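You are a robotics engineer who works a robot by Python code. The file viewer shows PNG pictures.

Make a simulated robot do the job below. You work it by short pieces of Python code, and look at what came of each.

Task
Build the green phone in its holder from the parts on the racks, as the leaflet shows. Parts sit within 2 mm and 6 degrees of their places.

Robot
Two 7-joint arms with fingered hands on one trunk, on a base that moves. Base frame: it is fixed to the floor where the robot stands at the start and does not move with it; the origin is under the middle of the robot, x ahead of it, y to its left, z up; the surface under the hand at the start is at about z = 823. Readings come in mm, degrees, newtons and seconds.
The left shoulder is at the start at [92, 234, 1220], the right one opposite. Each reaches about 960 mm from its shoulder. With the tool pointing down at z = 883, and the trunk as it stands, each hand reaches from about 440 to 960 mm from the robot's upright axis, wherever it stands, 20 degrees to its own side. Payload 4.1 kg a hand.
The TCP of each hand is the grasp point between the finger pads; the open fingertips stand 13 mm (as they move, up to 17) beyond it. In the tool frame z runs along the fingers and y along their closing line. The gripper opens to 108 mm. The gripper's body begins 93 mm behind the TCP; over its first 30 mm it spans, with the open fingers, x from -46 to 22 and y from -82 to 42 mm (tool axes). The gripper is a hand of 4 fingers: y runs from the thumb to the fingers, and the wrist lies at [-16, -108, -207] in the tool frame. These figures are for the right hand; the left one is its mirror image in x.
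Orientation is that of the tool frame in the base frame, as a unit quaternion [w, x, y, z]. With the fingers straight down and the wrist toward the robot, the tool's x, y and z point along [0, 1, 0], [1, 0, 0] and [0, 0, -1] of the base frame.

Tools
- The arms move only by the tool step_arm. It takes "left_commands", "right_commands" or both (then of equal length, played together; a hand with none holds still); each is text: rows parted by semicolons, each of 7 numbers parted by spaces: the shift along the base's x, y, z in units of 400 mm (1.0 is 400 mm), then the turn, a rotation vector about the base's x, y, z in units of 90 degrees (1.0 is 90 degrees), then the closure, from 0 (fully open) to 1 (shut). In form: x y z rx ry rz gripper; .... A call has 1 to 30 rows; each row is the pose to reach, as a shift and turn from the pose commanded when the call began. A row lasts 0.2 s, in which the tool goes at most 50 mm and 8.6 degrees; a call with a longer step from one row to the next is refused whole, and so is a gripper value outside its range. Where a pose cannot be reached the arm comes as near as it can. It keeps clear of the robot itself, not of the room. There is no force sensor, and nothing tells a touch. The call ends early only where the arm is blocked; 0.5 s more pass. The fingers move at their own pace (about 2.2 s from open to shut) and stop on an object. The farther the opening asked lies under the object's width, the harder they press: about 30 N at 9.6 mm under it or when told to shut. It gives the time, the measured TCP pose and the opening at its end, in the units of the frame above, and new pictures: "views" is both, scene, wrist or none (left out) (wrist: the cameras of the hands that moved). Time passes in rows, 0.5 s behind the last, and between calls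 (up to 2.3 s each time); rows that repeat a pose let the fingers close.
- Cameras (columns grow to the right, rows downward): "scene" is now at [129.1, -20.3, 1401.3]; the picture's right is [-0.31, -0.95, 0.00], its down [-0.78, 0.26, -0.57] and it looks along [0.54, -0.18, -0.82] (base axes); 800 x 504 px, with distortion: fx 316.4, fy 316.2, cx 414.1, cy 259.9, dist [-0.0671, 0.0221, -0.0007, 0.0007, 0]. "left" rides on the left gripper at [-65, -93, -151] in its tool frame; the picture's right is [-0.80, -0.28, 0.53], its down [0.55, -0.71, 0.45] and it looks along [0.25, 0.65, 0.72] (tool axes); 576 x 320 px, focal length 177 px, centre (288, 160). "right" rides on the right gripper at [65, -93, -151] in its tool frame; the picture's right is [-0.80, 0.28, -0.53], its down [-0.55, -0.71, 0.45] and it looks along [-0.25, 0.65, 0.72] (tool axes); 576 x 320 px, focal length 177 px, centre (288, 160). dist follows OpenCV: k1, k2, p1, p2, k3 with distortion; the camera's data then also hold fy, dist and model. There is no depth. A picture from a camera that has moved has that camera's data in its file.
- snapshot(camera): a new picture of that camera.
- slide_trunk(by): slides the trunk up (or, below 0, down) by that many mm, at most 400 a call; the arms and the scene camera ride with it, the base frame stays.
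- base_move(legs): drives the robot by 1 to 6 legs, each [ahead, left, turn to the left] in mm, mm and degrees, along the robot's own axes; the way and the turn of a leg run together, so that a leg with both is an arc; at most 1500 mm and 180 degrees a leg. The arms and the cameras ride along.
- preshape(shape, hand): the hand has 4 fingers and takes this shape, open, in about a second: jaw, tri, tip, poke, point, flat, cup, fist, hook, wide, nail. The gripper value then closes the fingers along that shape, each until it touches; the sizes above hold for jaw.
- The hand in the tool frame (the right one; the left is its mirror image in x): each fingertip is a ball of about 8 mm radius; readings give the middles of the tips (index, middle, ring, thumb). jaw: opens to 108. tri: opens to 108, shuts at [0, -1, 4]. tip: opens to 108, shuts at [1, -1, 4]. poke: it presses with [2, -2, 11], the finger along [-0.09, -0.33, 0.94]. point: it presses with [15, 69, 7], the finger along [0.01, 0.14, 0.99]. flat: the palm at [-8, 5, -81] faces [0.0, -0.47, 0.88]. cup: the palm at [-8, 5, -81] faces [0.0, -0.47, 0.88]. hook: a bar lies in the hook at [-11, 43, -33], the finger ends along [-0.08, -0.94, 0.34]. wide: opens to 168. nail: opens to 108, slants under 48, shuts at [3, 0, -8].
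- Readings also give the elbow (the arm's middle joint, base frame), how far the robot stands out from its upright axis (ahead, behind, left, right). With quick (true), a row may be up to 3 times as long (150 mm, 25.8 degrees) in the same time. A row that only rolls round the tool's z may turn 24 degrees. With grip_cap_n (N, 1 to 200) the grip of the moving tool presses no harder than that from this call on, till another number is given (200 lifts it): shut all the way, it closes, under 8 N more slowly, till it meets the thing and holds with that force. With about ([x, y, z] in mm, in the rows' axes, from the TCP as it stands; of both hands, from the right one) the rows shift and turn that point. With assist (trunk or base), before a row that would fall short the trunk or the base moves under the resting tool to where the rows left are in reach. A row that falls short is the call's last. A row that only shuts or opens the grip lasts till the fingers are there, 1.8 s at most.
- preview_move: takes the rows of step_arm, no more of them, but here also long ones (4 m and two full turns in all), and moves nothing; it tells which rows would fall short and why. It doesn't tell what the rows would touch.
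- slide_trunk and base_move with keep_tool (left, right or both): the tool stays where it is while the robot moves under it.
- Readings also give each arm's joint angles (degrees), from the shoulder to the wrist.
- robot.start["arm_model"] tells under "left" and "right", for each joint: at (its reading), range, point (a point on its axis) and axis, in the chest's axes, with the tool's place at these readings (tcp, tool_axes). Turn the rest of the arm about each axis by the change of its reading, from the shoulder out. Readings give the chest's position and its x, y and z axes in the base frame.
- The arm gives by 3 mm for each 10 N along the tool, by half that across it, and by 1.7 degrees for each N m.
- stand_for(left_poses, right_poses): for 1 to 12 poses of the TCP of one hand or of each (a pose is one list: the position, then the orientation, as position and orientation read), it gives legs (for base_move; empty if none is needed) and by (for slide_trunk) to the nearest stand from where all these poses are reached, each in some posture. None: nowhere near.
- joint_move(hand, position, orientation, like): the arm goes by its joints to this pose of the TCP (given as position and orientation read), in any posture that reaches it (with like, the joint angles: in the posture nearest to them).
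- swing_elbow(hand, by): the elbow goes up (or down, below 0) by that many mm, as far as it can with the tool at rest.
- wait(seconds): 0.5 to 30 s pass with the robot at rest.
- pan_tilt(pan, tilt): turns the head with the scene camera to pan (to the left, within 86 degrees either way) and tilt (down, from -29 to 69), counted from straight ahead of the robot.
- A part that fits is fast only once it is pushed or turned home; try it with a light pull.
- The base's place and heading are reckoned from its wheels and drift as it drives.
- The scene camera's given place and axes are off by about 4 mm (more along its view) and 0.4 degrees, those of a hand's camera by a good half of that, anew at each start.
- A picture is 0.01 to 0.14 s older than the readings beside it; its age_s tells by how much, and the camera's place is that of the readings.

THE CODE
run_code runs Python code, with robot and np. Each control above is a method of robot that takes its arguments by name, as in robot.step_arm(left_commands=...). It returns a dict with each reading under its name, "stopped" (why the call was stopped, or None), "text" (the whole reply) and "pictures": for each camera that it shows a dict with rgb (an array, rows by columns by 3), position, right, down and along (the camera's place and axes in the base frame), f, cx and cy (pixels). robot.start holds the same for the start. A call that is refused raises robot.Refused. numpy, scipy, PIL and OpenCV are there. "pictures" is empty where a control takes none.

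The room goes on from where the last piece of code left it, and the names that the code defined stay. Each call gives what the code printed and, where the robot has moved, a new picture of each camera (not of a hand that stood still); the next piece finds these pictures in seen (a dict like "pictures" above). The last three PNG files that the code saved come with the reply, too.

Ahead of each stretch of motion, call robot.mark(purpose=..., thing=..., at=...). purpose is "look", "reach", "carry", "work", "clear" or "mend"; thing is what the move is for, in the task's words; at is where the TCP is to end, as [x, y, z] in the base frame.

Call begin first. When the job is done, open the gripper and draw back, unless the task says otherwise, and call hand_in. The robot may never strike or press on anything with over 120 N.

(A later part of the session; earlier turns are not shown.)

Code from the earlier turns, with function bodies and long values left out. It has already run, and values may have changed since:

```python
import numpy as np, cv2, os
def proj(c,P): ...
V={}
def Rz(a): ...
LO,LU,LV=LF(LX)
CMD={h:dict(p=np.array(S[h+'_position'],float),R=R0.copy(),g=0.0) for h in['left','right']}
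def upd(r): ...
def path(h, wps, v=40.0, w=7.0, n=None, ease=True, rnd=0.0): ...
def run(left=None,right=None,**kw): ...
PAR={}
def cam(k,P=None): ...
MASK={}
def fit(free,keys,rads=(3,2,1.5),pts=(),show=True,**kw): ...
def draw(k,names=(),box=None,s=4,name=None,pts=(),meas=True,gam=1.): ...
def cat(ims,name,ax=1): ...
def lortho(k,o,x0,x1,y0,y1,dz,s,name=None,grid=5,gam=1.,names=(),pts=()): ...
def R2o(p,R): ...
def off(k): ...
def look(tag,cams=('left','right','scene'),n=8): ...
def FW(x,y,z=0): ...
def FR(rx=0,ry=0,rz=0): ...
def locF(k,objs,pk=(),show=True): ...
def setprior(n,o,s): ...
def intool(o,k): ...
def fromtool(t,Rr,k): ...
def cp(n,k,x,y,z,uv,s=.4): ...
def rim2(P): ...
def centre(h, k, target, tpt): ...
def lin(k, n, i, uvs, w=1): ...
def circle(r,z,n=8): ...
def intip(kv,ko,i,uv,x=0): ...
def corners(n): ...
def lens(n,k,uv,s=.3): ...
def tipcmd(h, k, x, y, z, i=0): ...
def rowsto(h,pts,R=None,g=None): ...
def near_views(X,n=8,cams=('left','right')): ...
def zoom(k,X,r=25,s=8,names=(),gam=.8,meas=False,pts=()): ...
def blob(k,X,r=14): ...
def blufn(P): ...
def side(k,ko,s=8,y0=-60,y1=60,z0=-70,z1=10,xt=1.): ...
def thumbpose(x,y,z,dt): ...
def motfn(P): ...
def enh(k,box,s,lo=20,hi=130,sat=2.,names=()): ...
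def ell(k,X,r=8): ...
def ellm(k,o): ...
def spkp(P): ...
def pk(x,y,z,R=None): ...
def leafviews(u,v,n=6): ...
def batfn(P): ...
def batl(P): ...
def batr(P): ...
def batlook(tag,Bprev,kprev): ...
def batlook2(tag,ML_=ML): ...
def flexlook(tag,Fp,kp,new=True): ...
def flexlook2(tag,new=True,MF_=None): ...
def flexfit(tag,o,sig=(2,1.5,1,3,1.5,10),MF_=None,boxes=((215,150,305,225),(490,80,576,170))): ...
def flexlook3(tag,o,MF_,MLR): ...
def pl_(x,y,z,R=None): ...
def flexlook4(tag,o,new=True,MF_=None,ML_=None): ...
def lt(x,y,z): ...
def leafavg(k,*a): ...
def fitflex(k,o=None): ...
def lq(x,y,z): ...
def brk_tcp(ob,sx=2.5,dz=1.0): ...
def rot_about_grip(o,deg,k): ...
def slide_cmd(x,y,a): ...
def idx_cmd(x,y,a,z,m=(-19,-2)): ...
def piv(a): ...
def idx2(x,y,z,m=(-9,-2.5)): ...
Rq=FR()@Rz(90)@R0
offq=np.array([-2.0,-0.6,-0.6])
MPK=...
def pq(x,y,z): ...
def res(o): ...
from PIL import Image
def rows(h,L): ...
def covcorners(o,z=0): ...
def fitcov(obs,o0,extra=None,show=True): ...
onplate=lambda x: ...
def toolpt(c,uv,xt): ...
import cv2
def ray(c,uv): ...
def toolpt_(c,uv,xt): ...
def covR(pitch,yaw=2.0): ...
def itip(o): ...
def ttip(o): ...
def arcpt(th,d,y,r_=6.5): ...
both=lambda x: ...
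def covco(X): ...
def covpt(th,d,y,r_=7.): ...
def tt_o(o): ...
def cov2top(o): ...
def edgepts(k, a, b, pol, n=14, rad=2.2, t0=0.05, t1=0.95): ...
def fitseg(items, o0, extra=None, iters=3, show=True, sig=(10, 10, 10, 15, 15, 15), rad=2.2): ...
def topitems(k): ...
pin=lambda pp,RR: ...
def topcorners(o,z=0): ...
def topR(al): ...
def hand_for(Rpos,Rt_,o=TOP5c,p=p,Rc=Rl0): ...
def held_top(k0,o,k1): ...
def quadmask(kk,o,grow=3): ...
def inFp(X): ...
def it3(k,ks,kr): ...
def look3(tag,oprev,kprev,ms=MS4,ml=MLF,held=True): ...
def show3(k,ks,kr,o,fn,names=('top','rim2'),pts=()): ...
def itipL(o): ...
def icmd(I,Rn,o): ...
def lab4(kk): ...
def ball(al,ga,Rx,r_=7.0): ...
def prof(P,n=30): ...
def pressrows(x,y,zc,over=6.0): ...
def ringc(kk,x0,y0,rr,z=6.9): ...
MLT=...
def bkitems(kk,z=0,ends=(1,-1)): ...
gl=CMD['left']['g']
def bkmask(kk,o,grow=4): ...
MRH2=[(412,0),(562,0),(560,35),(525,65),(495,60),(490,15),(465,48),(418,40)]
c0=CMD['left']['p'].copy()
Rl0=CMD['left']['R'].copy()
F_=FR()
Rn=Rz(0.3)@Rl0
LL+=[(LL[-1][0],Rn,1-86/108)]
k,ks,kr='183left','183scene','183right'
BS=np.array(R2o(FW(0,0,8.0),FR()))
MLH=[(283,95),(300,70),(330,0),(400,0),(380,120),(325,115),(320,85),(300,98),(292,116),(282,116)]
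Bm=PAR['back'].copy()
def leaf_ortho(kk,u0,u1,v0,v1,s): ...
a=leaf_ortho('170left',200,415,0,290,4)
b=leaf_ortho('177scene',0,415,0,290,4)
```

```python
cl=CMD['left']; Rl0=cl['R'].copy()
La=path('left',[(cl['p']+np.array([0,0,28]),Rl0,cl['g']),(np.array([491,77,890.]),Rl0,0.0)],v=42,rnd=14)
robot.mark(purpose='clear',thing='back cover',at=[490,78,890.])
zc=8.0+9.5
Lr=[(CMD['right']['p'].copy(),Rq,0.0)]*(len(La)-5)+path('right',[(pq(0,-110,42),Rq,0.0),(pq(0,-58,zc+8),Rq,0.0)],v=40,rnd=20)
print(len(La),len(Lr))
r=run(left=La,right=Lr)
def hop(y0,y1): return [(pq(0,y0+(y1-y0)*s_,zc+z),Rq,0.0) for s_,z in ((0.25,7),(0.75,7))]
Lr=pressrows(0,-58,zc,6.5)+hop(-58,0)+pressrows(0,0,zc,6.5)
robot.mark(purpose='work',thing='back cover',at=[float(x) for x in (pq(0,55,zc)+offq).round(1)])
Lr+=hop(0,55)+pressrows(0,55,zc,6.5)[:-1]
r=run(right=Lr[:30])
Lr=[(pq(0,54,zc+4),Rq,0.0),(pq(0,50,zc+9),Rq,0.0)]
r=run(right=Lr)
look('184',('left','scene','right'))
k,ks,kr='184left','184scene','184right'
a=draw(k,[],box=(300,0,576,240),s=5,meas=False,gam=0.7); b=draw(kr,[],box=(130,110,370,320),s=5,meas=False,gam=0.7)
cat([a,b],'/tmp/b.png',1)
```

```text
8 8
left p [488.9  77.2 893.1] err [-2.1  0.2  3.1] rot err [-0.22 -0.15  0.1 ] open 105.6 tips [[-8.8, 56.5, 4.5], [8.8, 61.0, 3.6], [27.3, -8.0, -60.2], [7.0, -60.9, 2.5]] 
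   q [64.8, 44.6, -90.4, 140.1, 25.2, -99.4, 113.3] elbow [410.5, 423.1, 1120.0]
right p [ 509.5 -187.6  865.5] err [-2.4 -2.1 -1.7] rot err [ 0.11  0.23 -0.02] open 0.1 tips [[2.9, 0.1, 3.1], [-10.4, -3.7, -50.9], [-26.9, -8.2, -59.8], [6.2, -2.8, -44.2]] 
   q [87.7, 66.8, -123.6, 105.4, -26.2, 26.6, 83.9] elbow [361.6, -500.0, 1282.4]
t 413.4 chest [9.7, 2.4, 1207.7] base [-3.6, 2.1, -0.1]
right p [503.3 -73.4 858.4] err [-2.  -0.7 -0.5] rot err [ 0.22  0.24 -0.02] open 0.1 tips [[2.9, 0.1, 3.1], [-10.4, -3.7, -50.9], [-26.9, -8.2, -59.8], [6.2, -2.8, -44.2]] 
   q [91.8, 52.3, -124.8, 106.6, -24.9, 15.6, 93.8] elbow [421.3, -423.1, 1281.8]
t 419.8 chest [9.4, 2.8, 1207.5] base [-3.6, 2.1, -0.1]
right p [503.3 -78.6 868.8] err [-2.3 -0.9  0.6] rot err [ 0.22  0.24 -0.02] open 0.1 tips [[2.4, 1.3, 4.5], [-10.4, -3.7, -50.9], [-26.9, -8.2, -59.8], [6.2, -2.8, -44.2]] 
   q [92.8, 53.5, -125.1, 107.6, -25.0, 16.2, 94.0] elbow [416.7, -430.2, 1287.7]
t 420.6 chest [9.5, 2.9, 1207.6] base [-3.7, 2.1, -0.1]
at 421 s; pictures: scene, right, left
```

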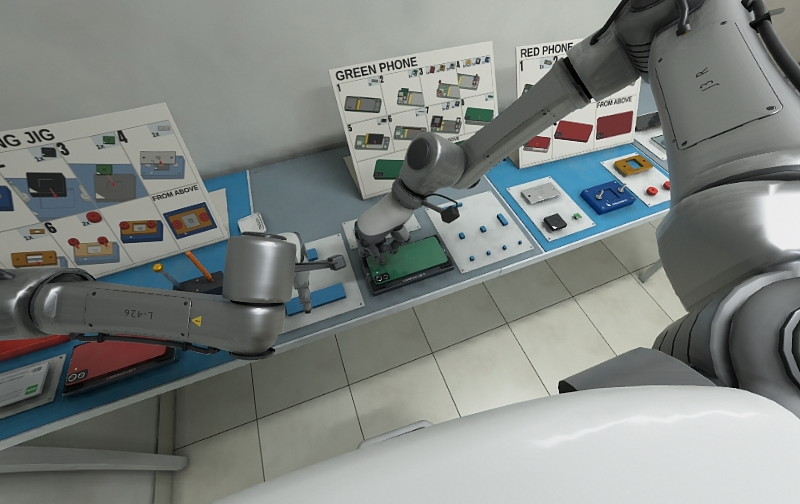

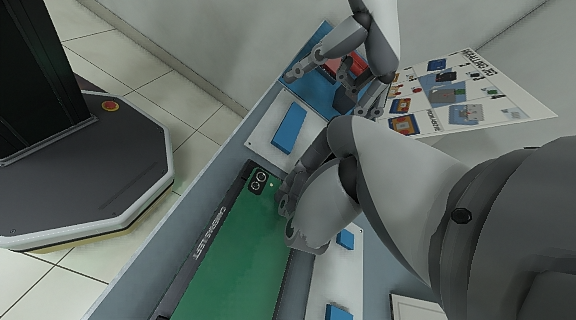

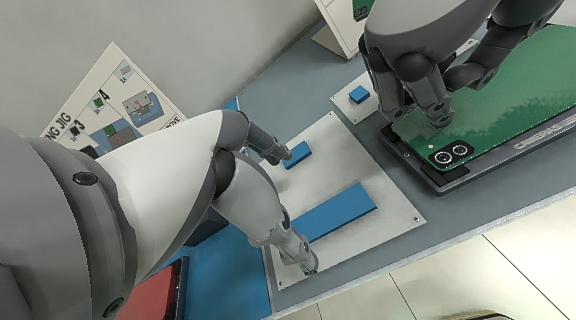

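View /tmp/b.png

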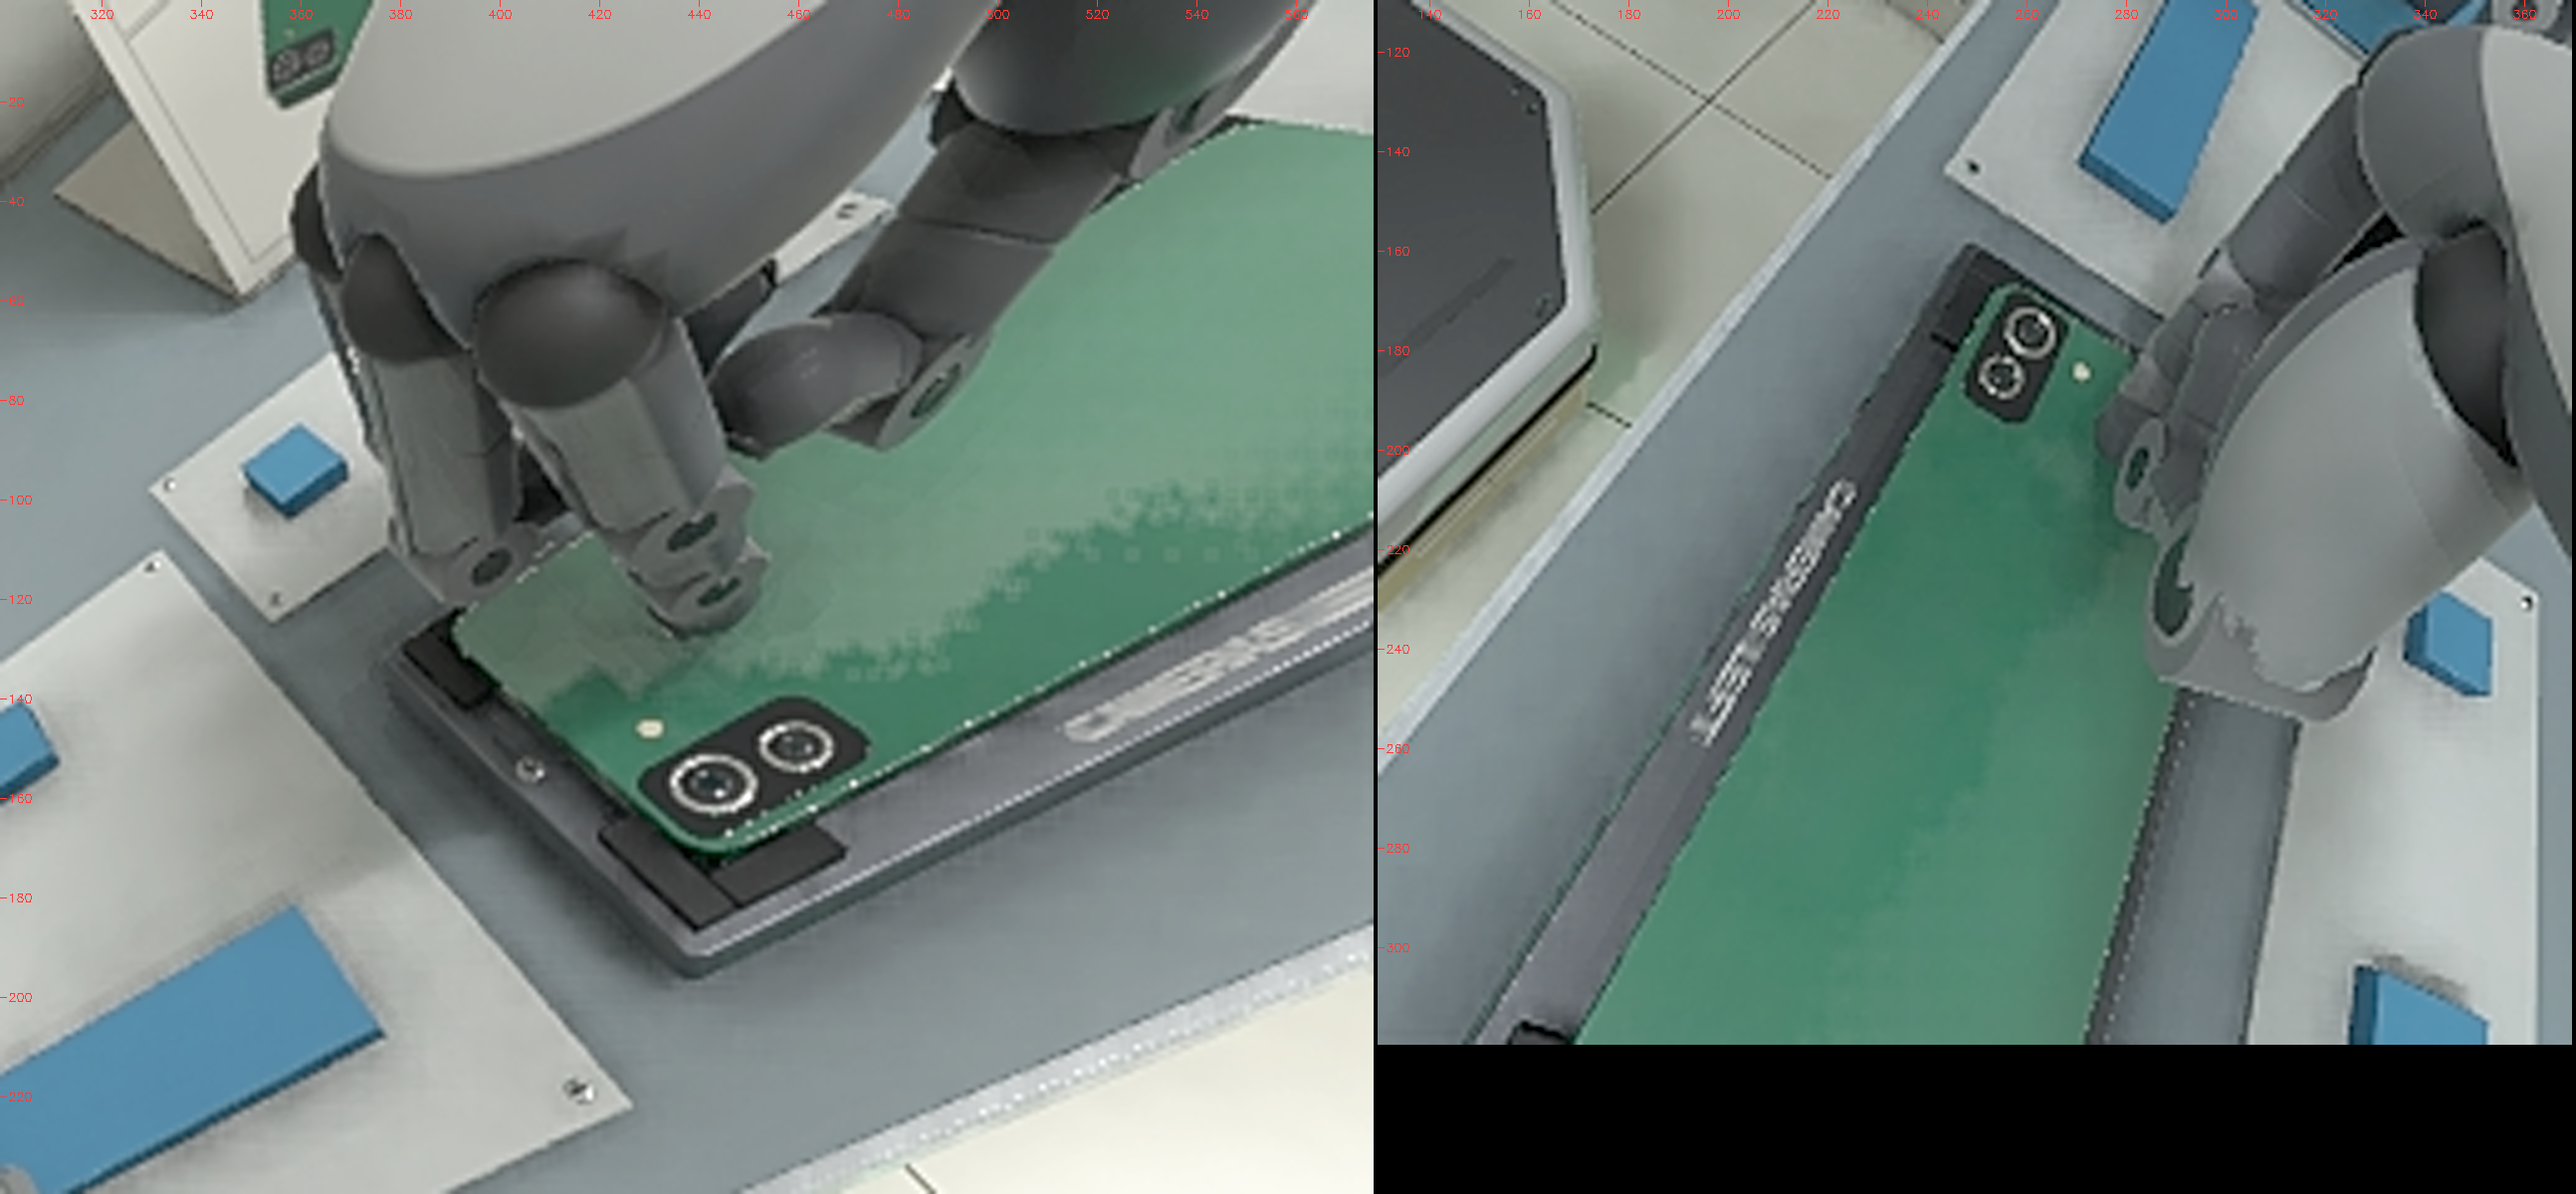

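```python
MRH3=[(355,0),(570,0),(545,28),(512,55),(480,95),(455,97),(457,125),(432,132),(415,112),(390,125),(375,112),(355,45)]
def backcheck(k):
    MASK[k]=MLT+[MRH3]
    locF(k,['rA','rB','rC'],show=False)
    setprior('back',BS,[2,2,0.3,2,0.3,0.3]); PAR['back']=BS.copy(); fit(['back'],[(k,'back')],rads=(3,2,1.5),show=False); o=PAR['back'].copy()
    print(k,inFp(o[:3]).round(2),o[3:].round(2),'rings',ringc(k,-25.6,71.4,5.4,9.3),ringc(k,-26.9,57.7,4.4,9.3)); return o
B184=backcheck('184left')
Lr=[(pq(x,y,z),Rq,0.0) for x,y,z in ((0,48,zc+3),(0,47,zc),(0,47,zc-2),(0,45.5,zc-2),(0,43,zc-2),(0,42.5,zc),(0,42,zc+4),(0,41,zc+8))]
robot.mark(purpose='work',thing='back cover',at=[float(x) for x in (Lr[4][0]+offq).round(1)])
r=run(right=Lr)
look('185',('left','scene','right'))
B185=backcheck('185left')
a=lortho('184left',PAR['frm'],-50,50,20,100,8.0,10,gam=0.7); b=lortho('185left',PAR['frm'],-50,50,20,100,8.0,10,gam=0.7)
cat([a,b],'/tmp/c.png',1)
```

```text
184left [[ 0.06 -0.05  7.89]] [3.57 0.27 0.04] rings [-25.58  71.09   5.35] [-26.87  57.43   4.26]
right p [503.8 -87.6 866.7] err [-2.3 -0.9 -0.5] rot err [-0.    0.11  0.09] open 0.1 tips [[2.3, -1.2, 2.8], [-10.4, -3.7, -50.9], [-26.9, -8.2, -59.8], [6.2, -2.8, -44.2]] 
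   q [92.2, 54.6, -125.1, 107.5, -25.1, 16.9, 93.0] elbow [413.5, -438.3, 1286.9]
t 422.5 chest [9.3, 3.6, 1207.3] base [-3.6, 2.1, -0.1]
185left [[ 0.01 -0.09  7.88]] [3.4  0.32 0.06] rings [-25.58  71.06   5.39] [-26.8   57.34   4.32]
at 423 s; pictures: scene, right, c.png
```

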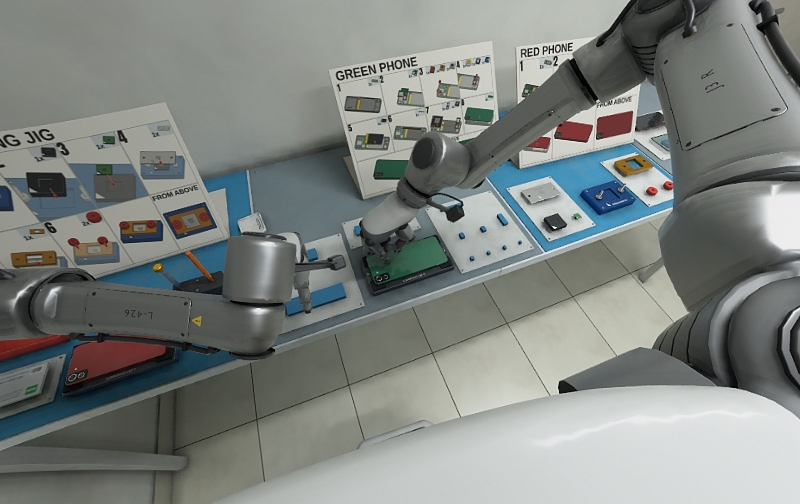

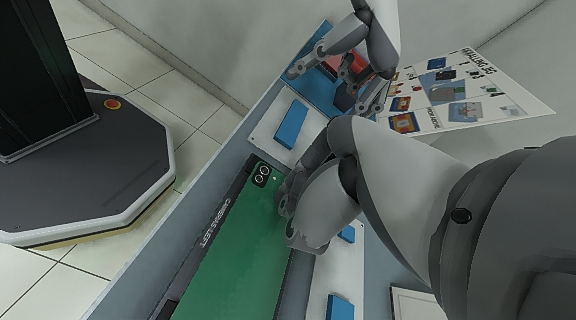

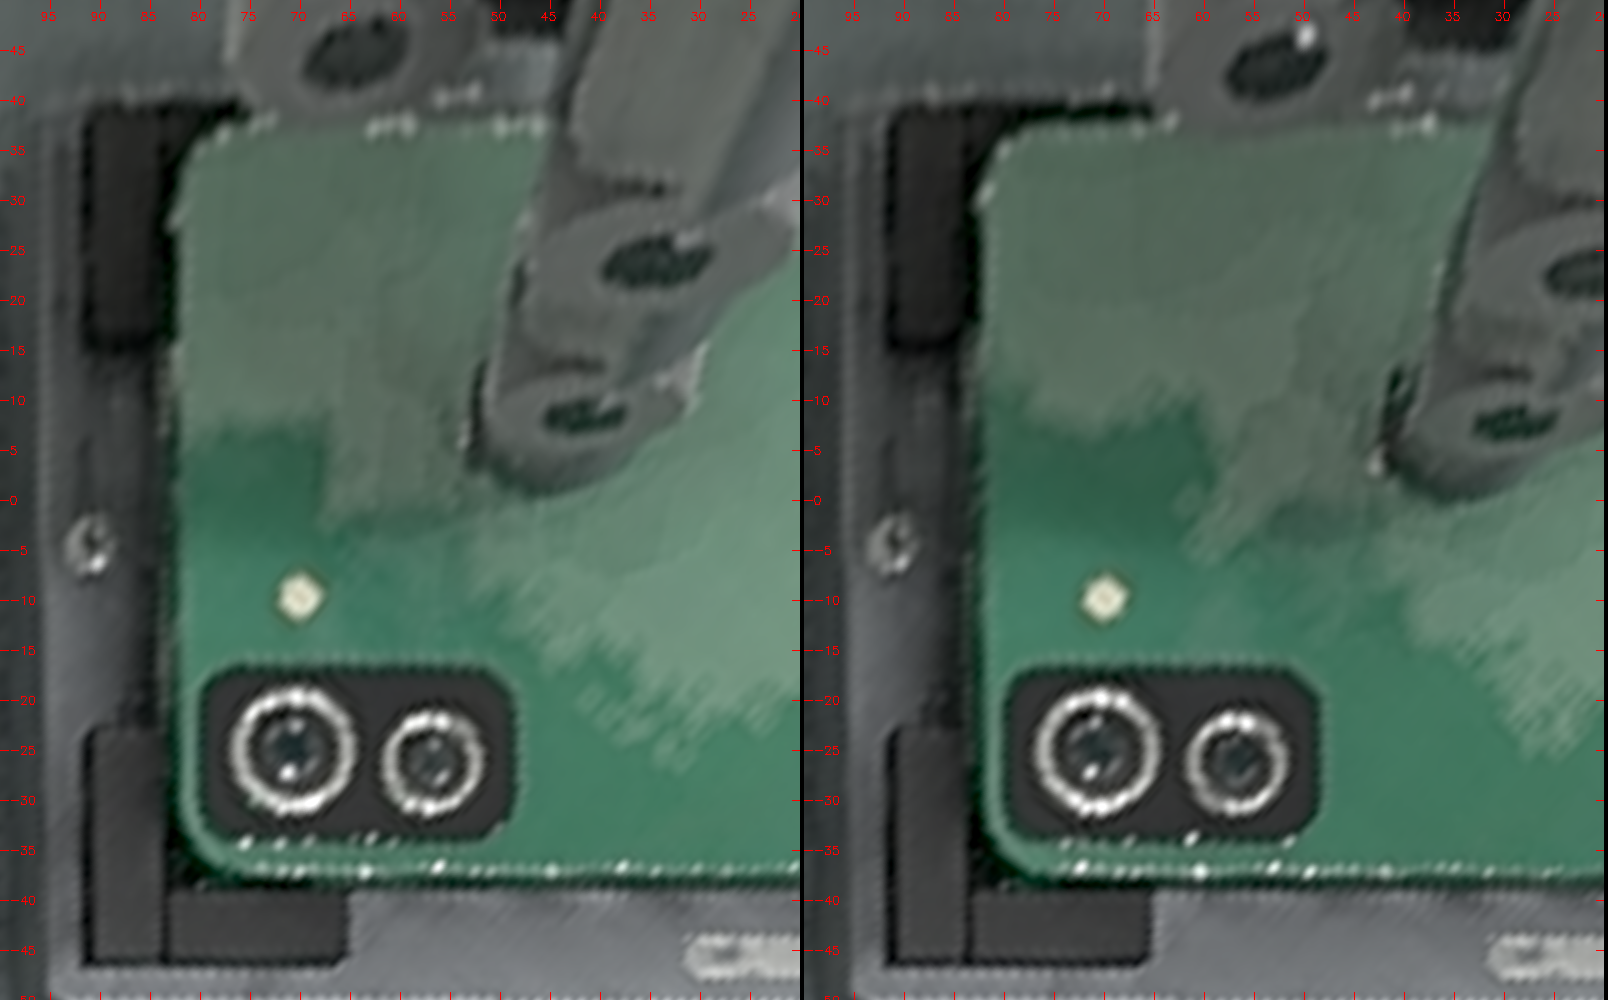

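View /tmp/c.png

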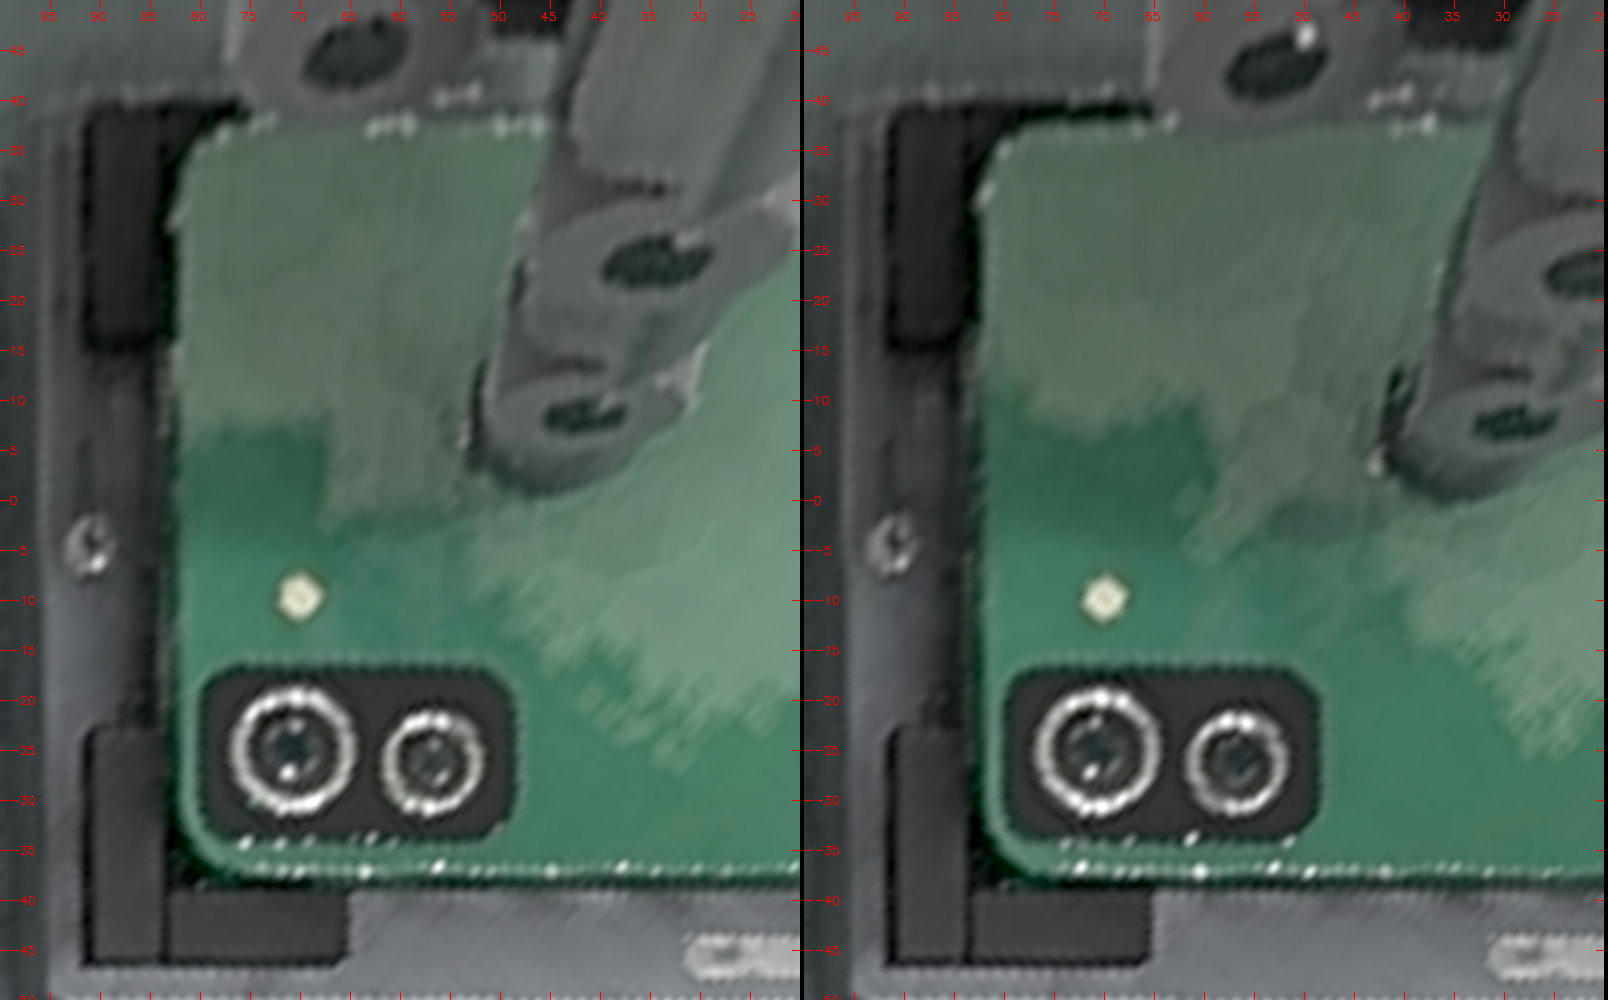

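```python
robot.mark(purpose='clear',thing='back cover',at=[503,-300,975.])
cl,cr=CMD['left'],CMD['right']
Lr=path('right',[(cr['p']+np.array([0,-25,45]),Rq,0.0),(np.array([505,-300,975.]),Rq,0.0)],v=42,rnd=25)
La=path('left',[(np.array([495,105,970.]),cl['R'],0.0)],n=len(Lr))
print(len(La),len(Lr)); print(robot.preview_move(left_commands=rows('left',La),right_commands=rows('right',Lr))['text'])
r=run(left=La,right=Lr)
r=robot.preshape(shape='jaw',hand='right'); upd(r); CMD['right']['g']=0.0
print(r['left_opening'],r['right_opening'],r['stopped'])
look('186',('left','scene','right'))
s0=robot.start['pictures']['scene']['rgb']
a=draw('186scene',[],box=(150,120,700,400),s=3,meas=False,gam=0.85,name='/tmp/d.png')
Image.fromarray(s0).resize((1600,1008),Image.LANCZOS).save('/tmp/e.png')
```

```text
8 8
every row is in reach
left fingertips at the last pose, as now bent (base frame): [[549.0, 99.0, 967.0], [553.0, 117.0, 969.0], [482.0, 130.0, 1032.0], [431.0, 108.0, 969.0]]
right fingertips at the last pose, as now bent (base frame): [[500.0, -302.0, 972.0], [513.0, -304.0, 1026.0], [531.0, -307.0, 1035.0], [497.0, -304.0, 1019.0]]
left p [496.3 105.  972.3] err [1.3 0.  2.3] rot err [-0.22 -0.15  0.1 ] open 105.7 tips [[-8.8, 56.5, 4.5], [8.8, 61.0, 3.6], [27.3, -8.0, -60.2], [7.0, -60.9, 2.5]] 
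   q [128.5, 38.5, -146.8, 144.9, 28.1, -54.7, 156.5] elbow [387.4, 285.9, 1473.8]
right p [ 504.7 -299.5  976.7] err [-0.3  0.5  1.7] rot err [ 0.11  0.23 -0.02] open 0.1 tips [[2.3, -1.2, 2.8], [-10.4, -3.7, -50.9], [-26.9, -8.2, -59.8], [6.2, -2.8, -44.2]] 
   q [97.5, 85.1, -124.1, 104.4, -29.1, 47.7, 82.7] elbow [260.2, -556.8, 1336.2]
t 425.5 chest [10.4, 1.3, 1206.3] base [-3.6, 2.1, -0.1]
105.7 104.8 None
at 426 s; pictures: scene, right, left, d.png, e.png
```

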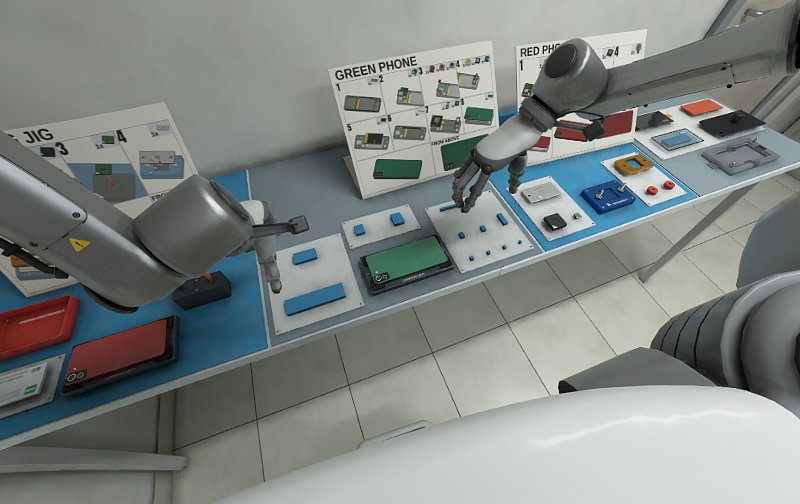

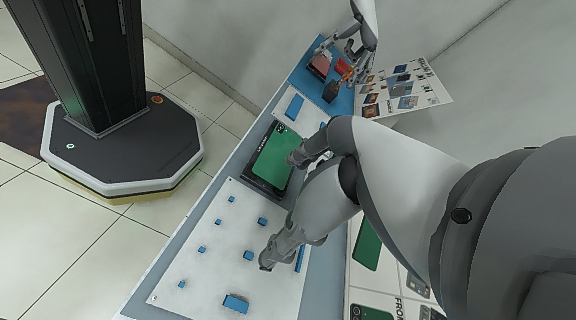

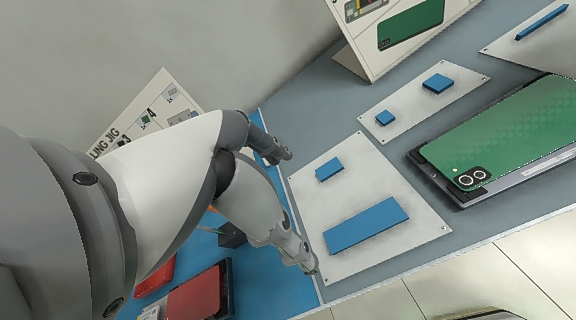

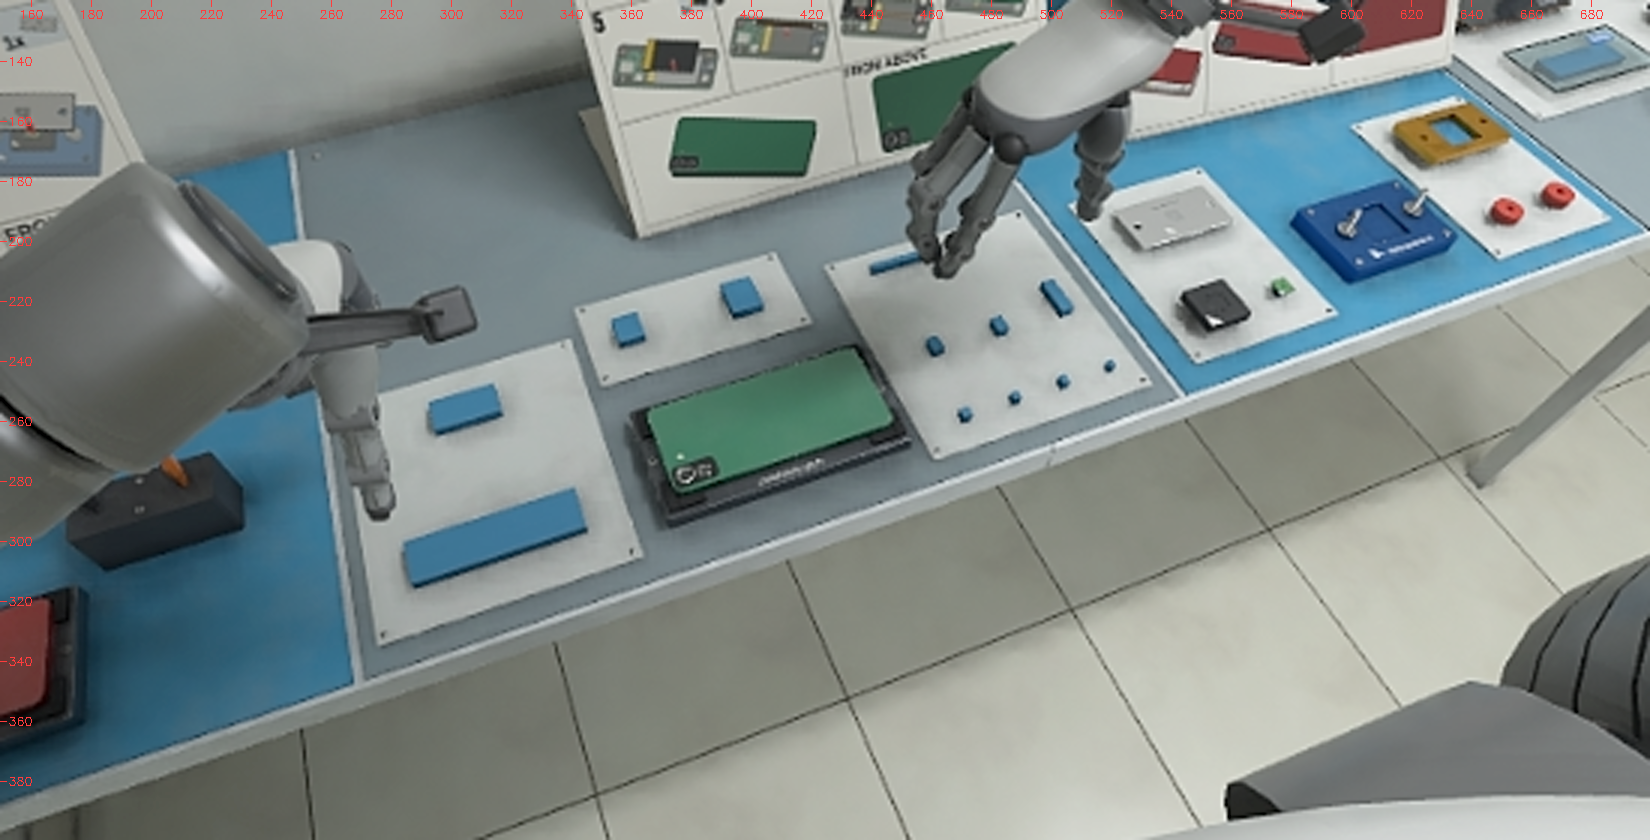

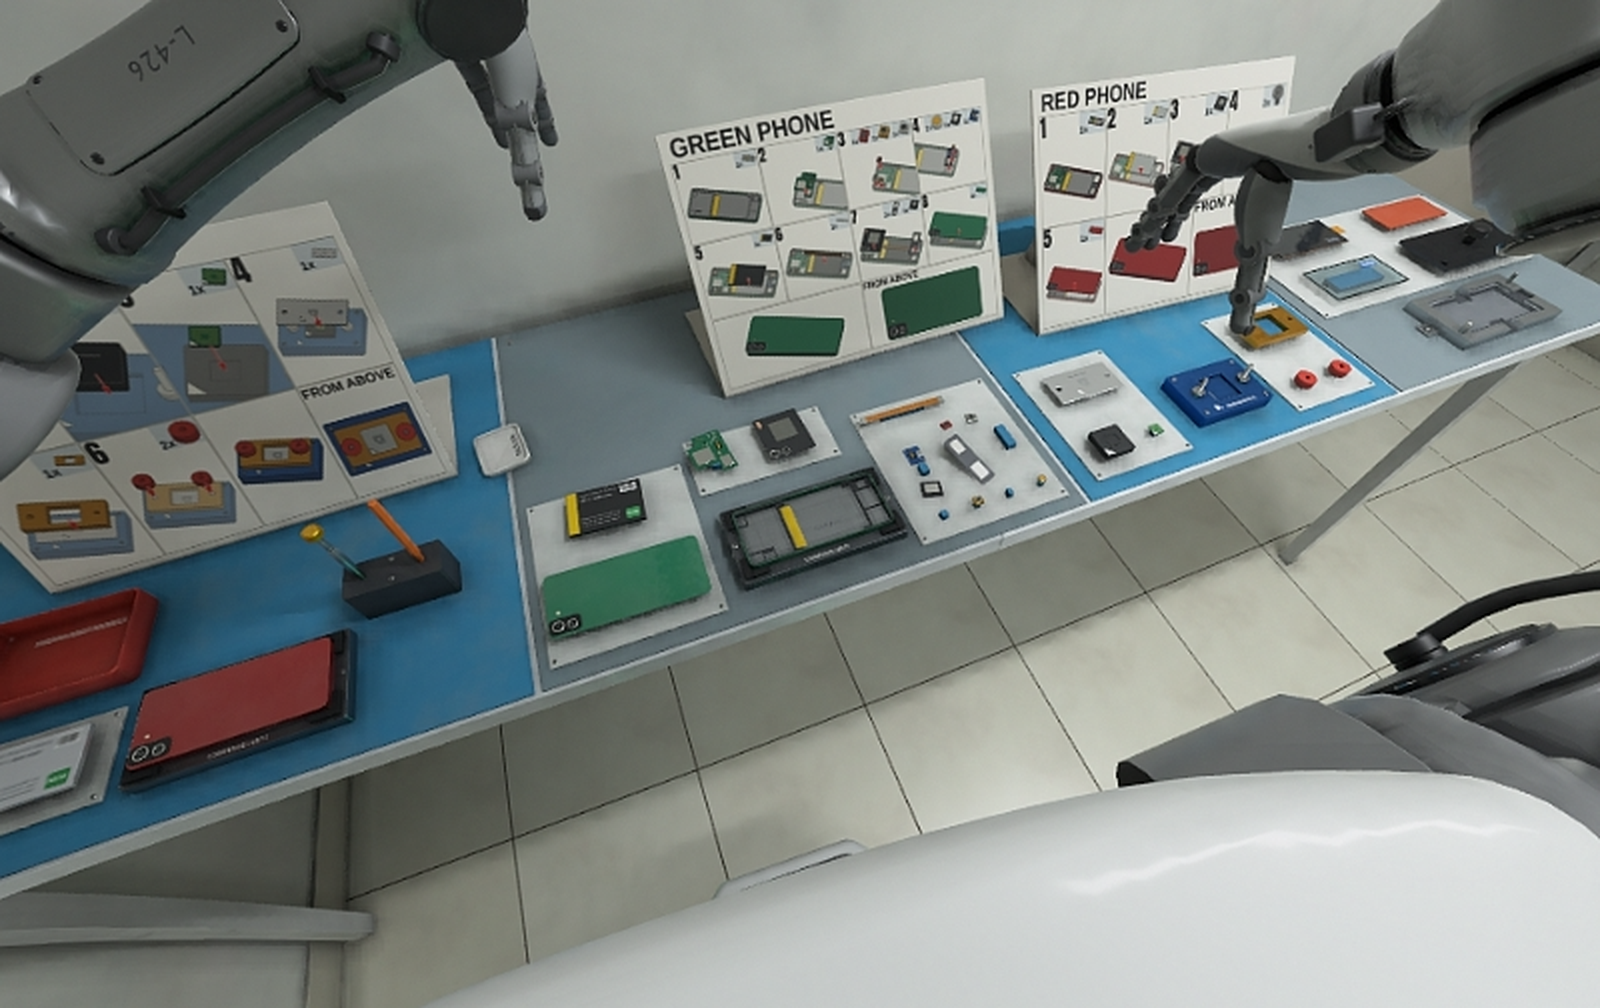

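Request:
hand_in()

```text
Handed in.
```

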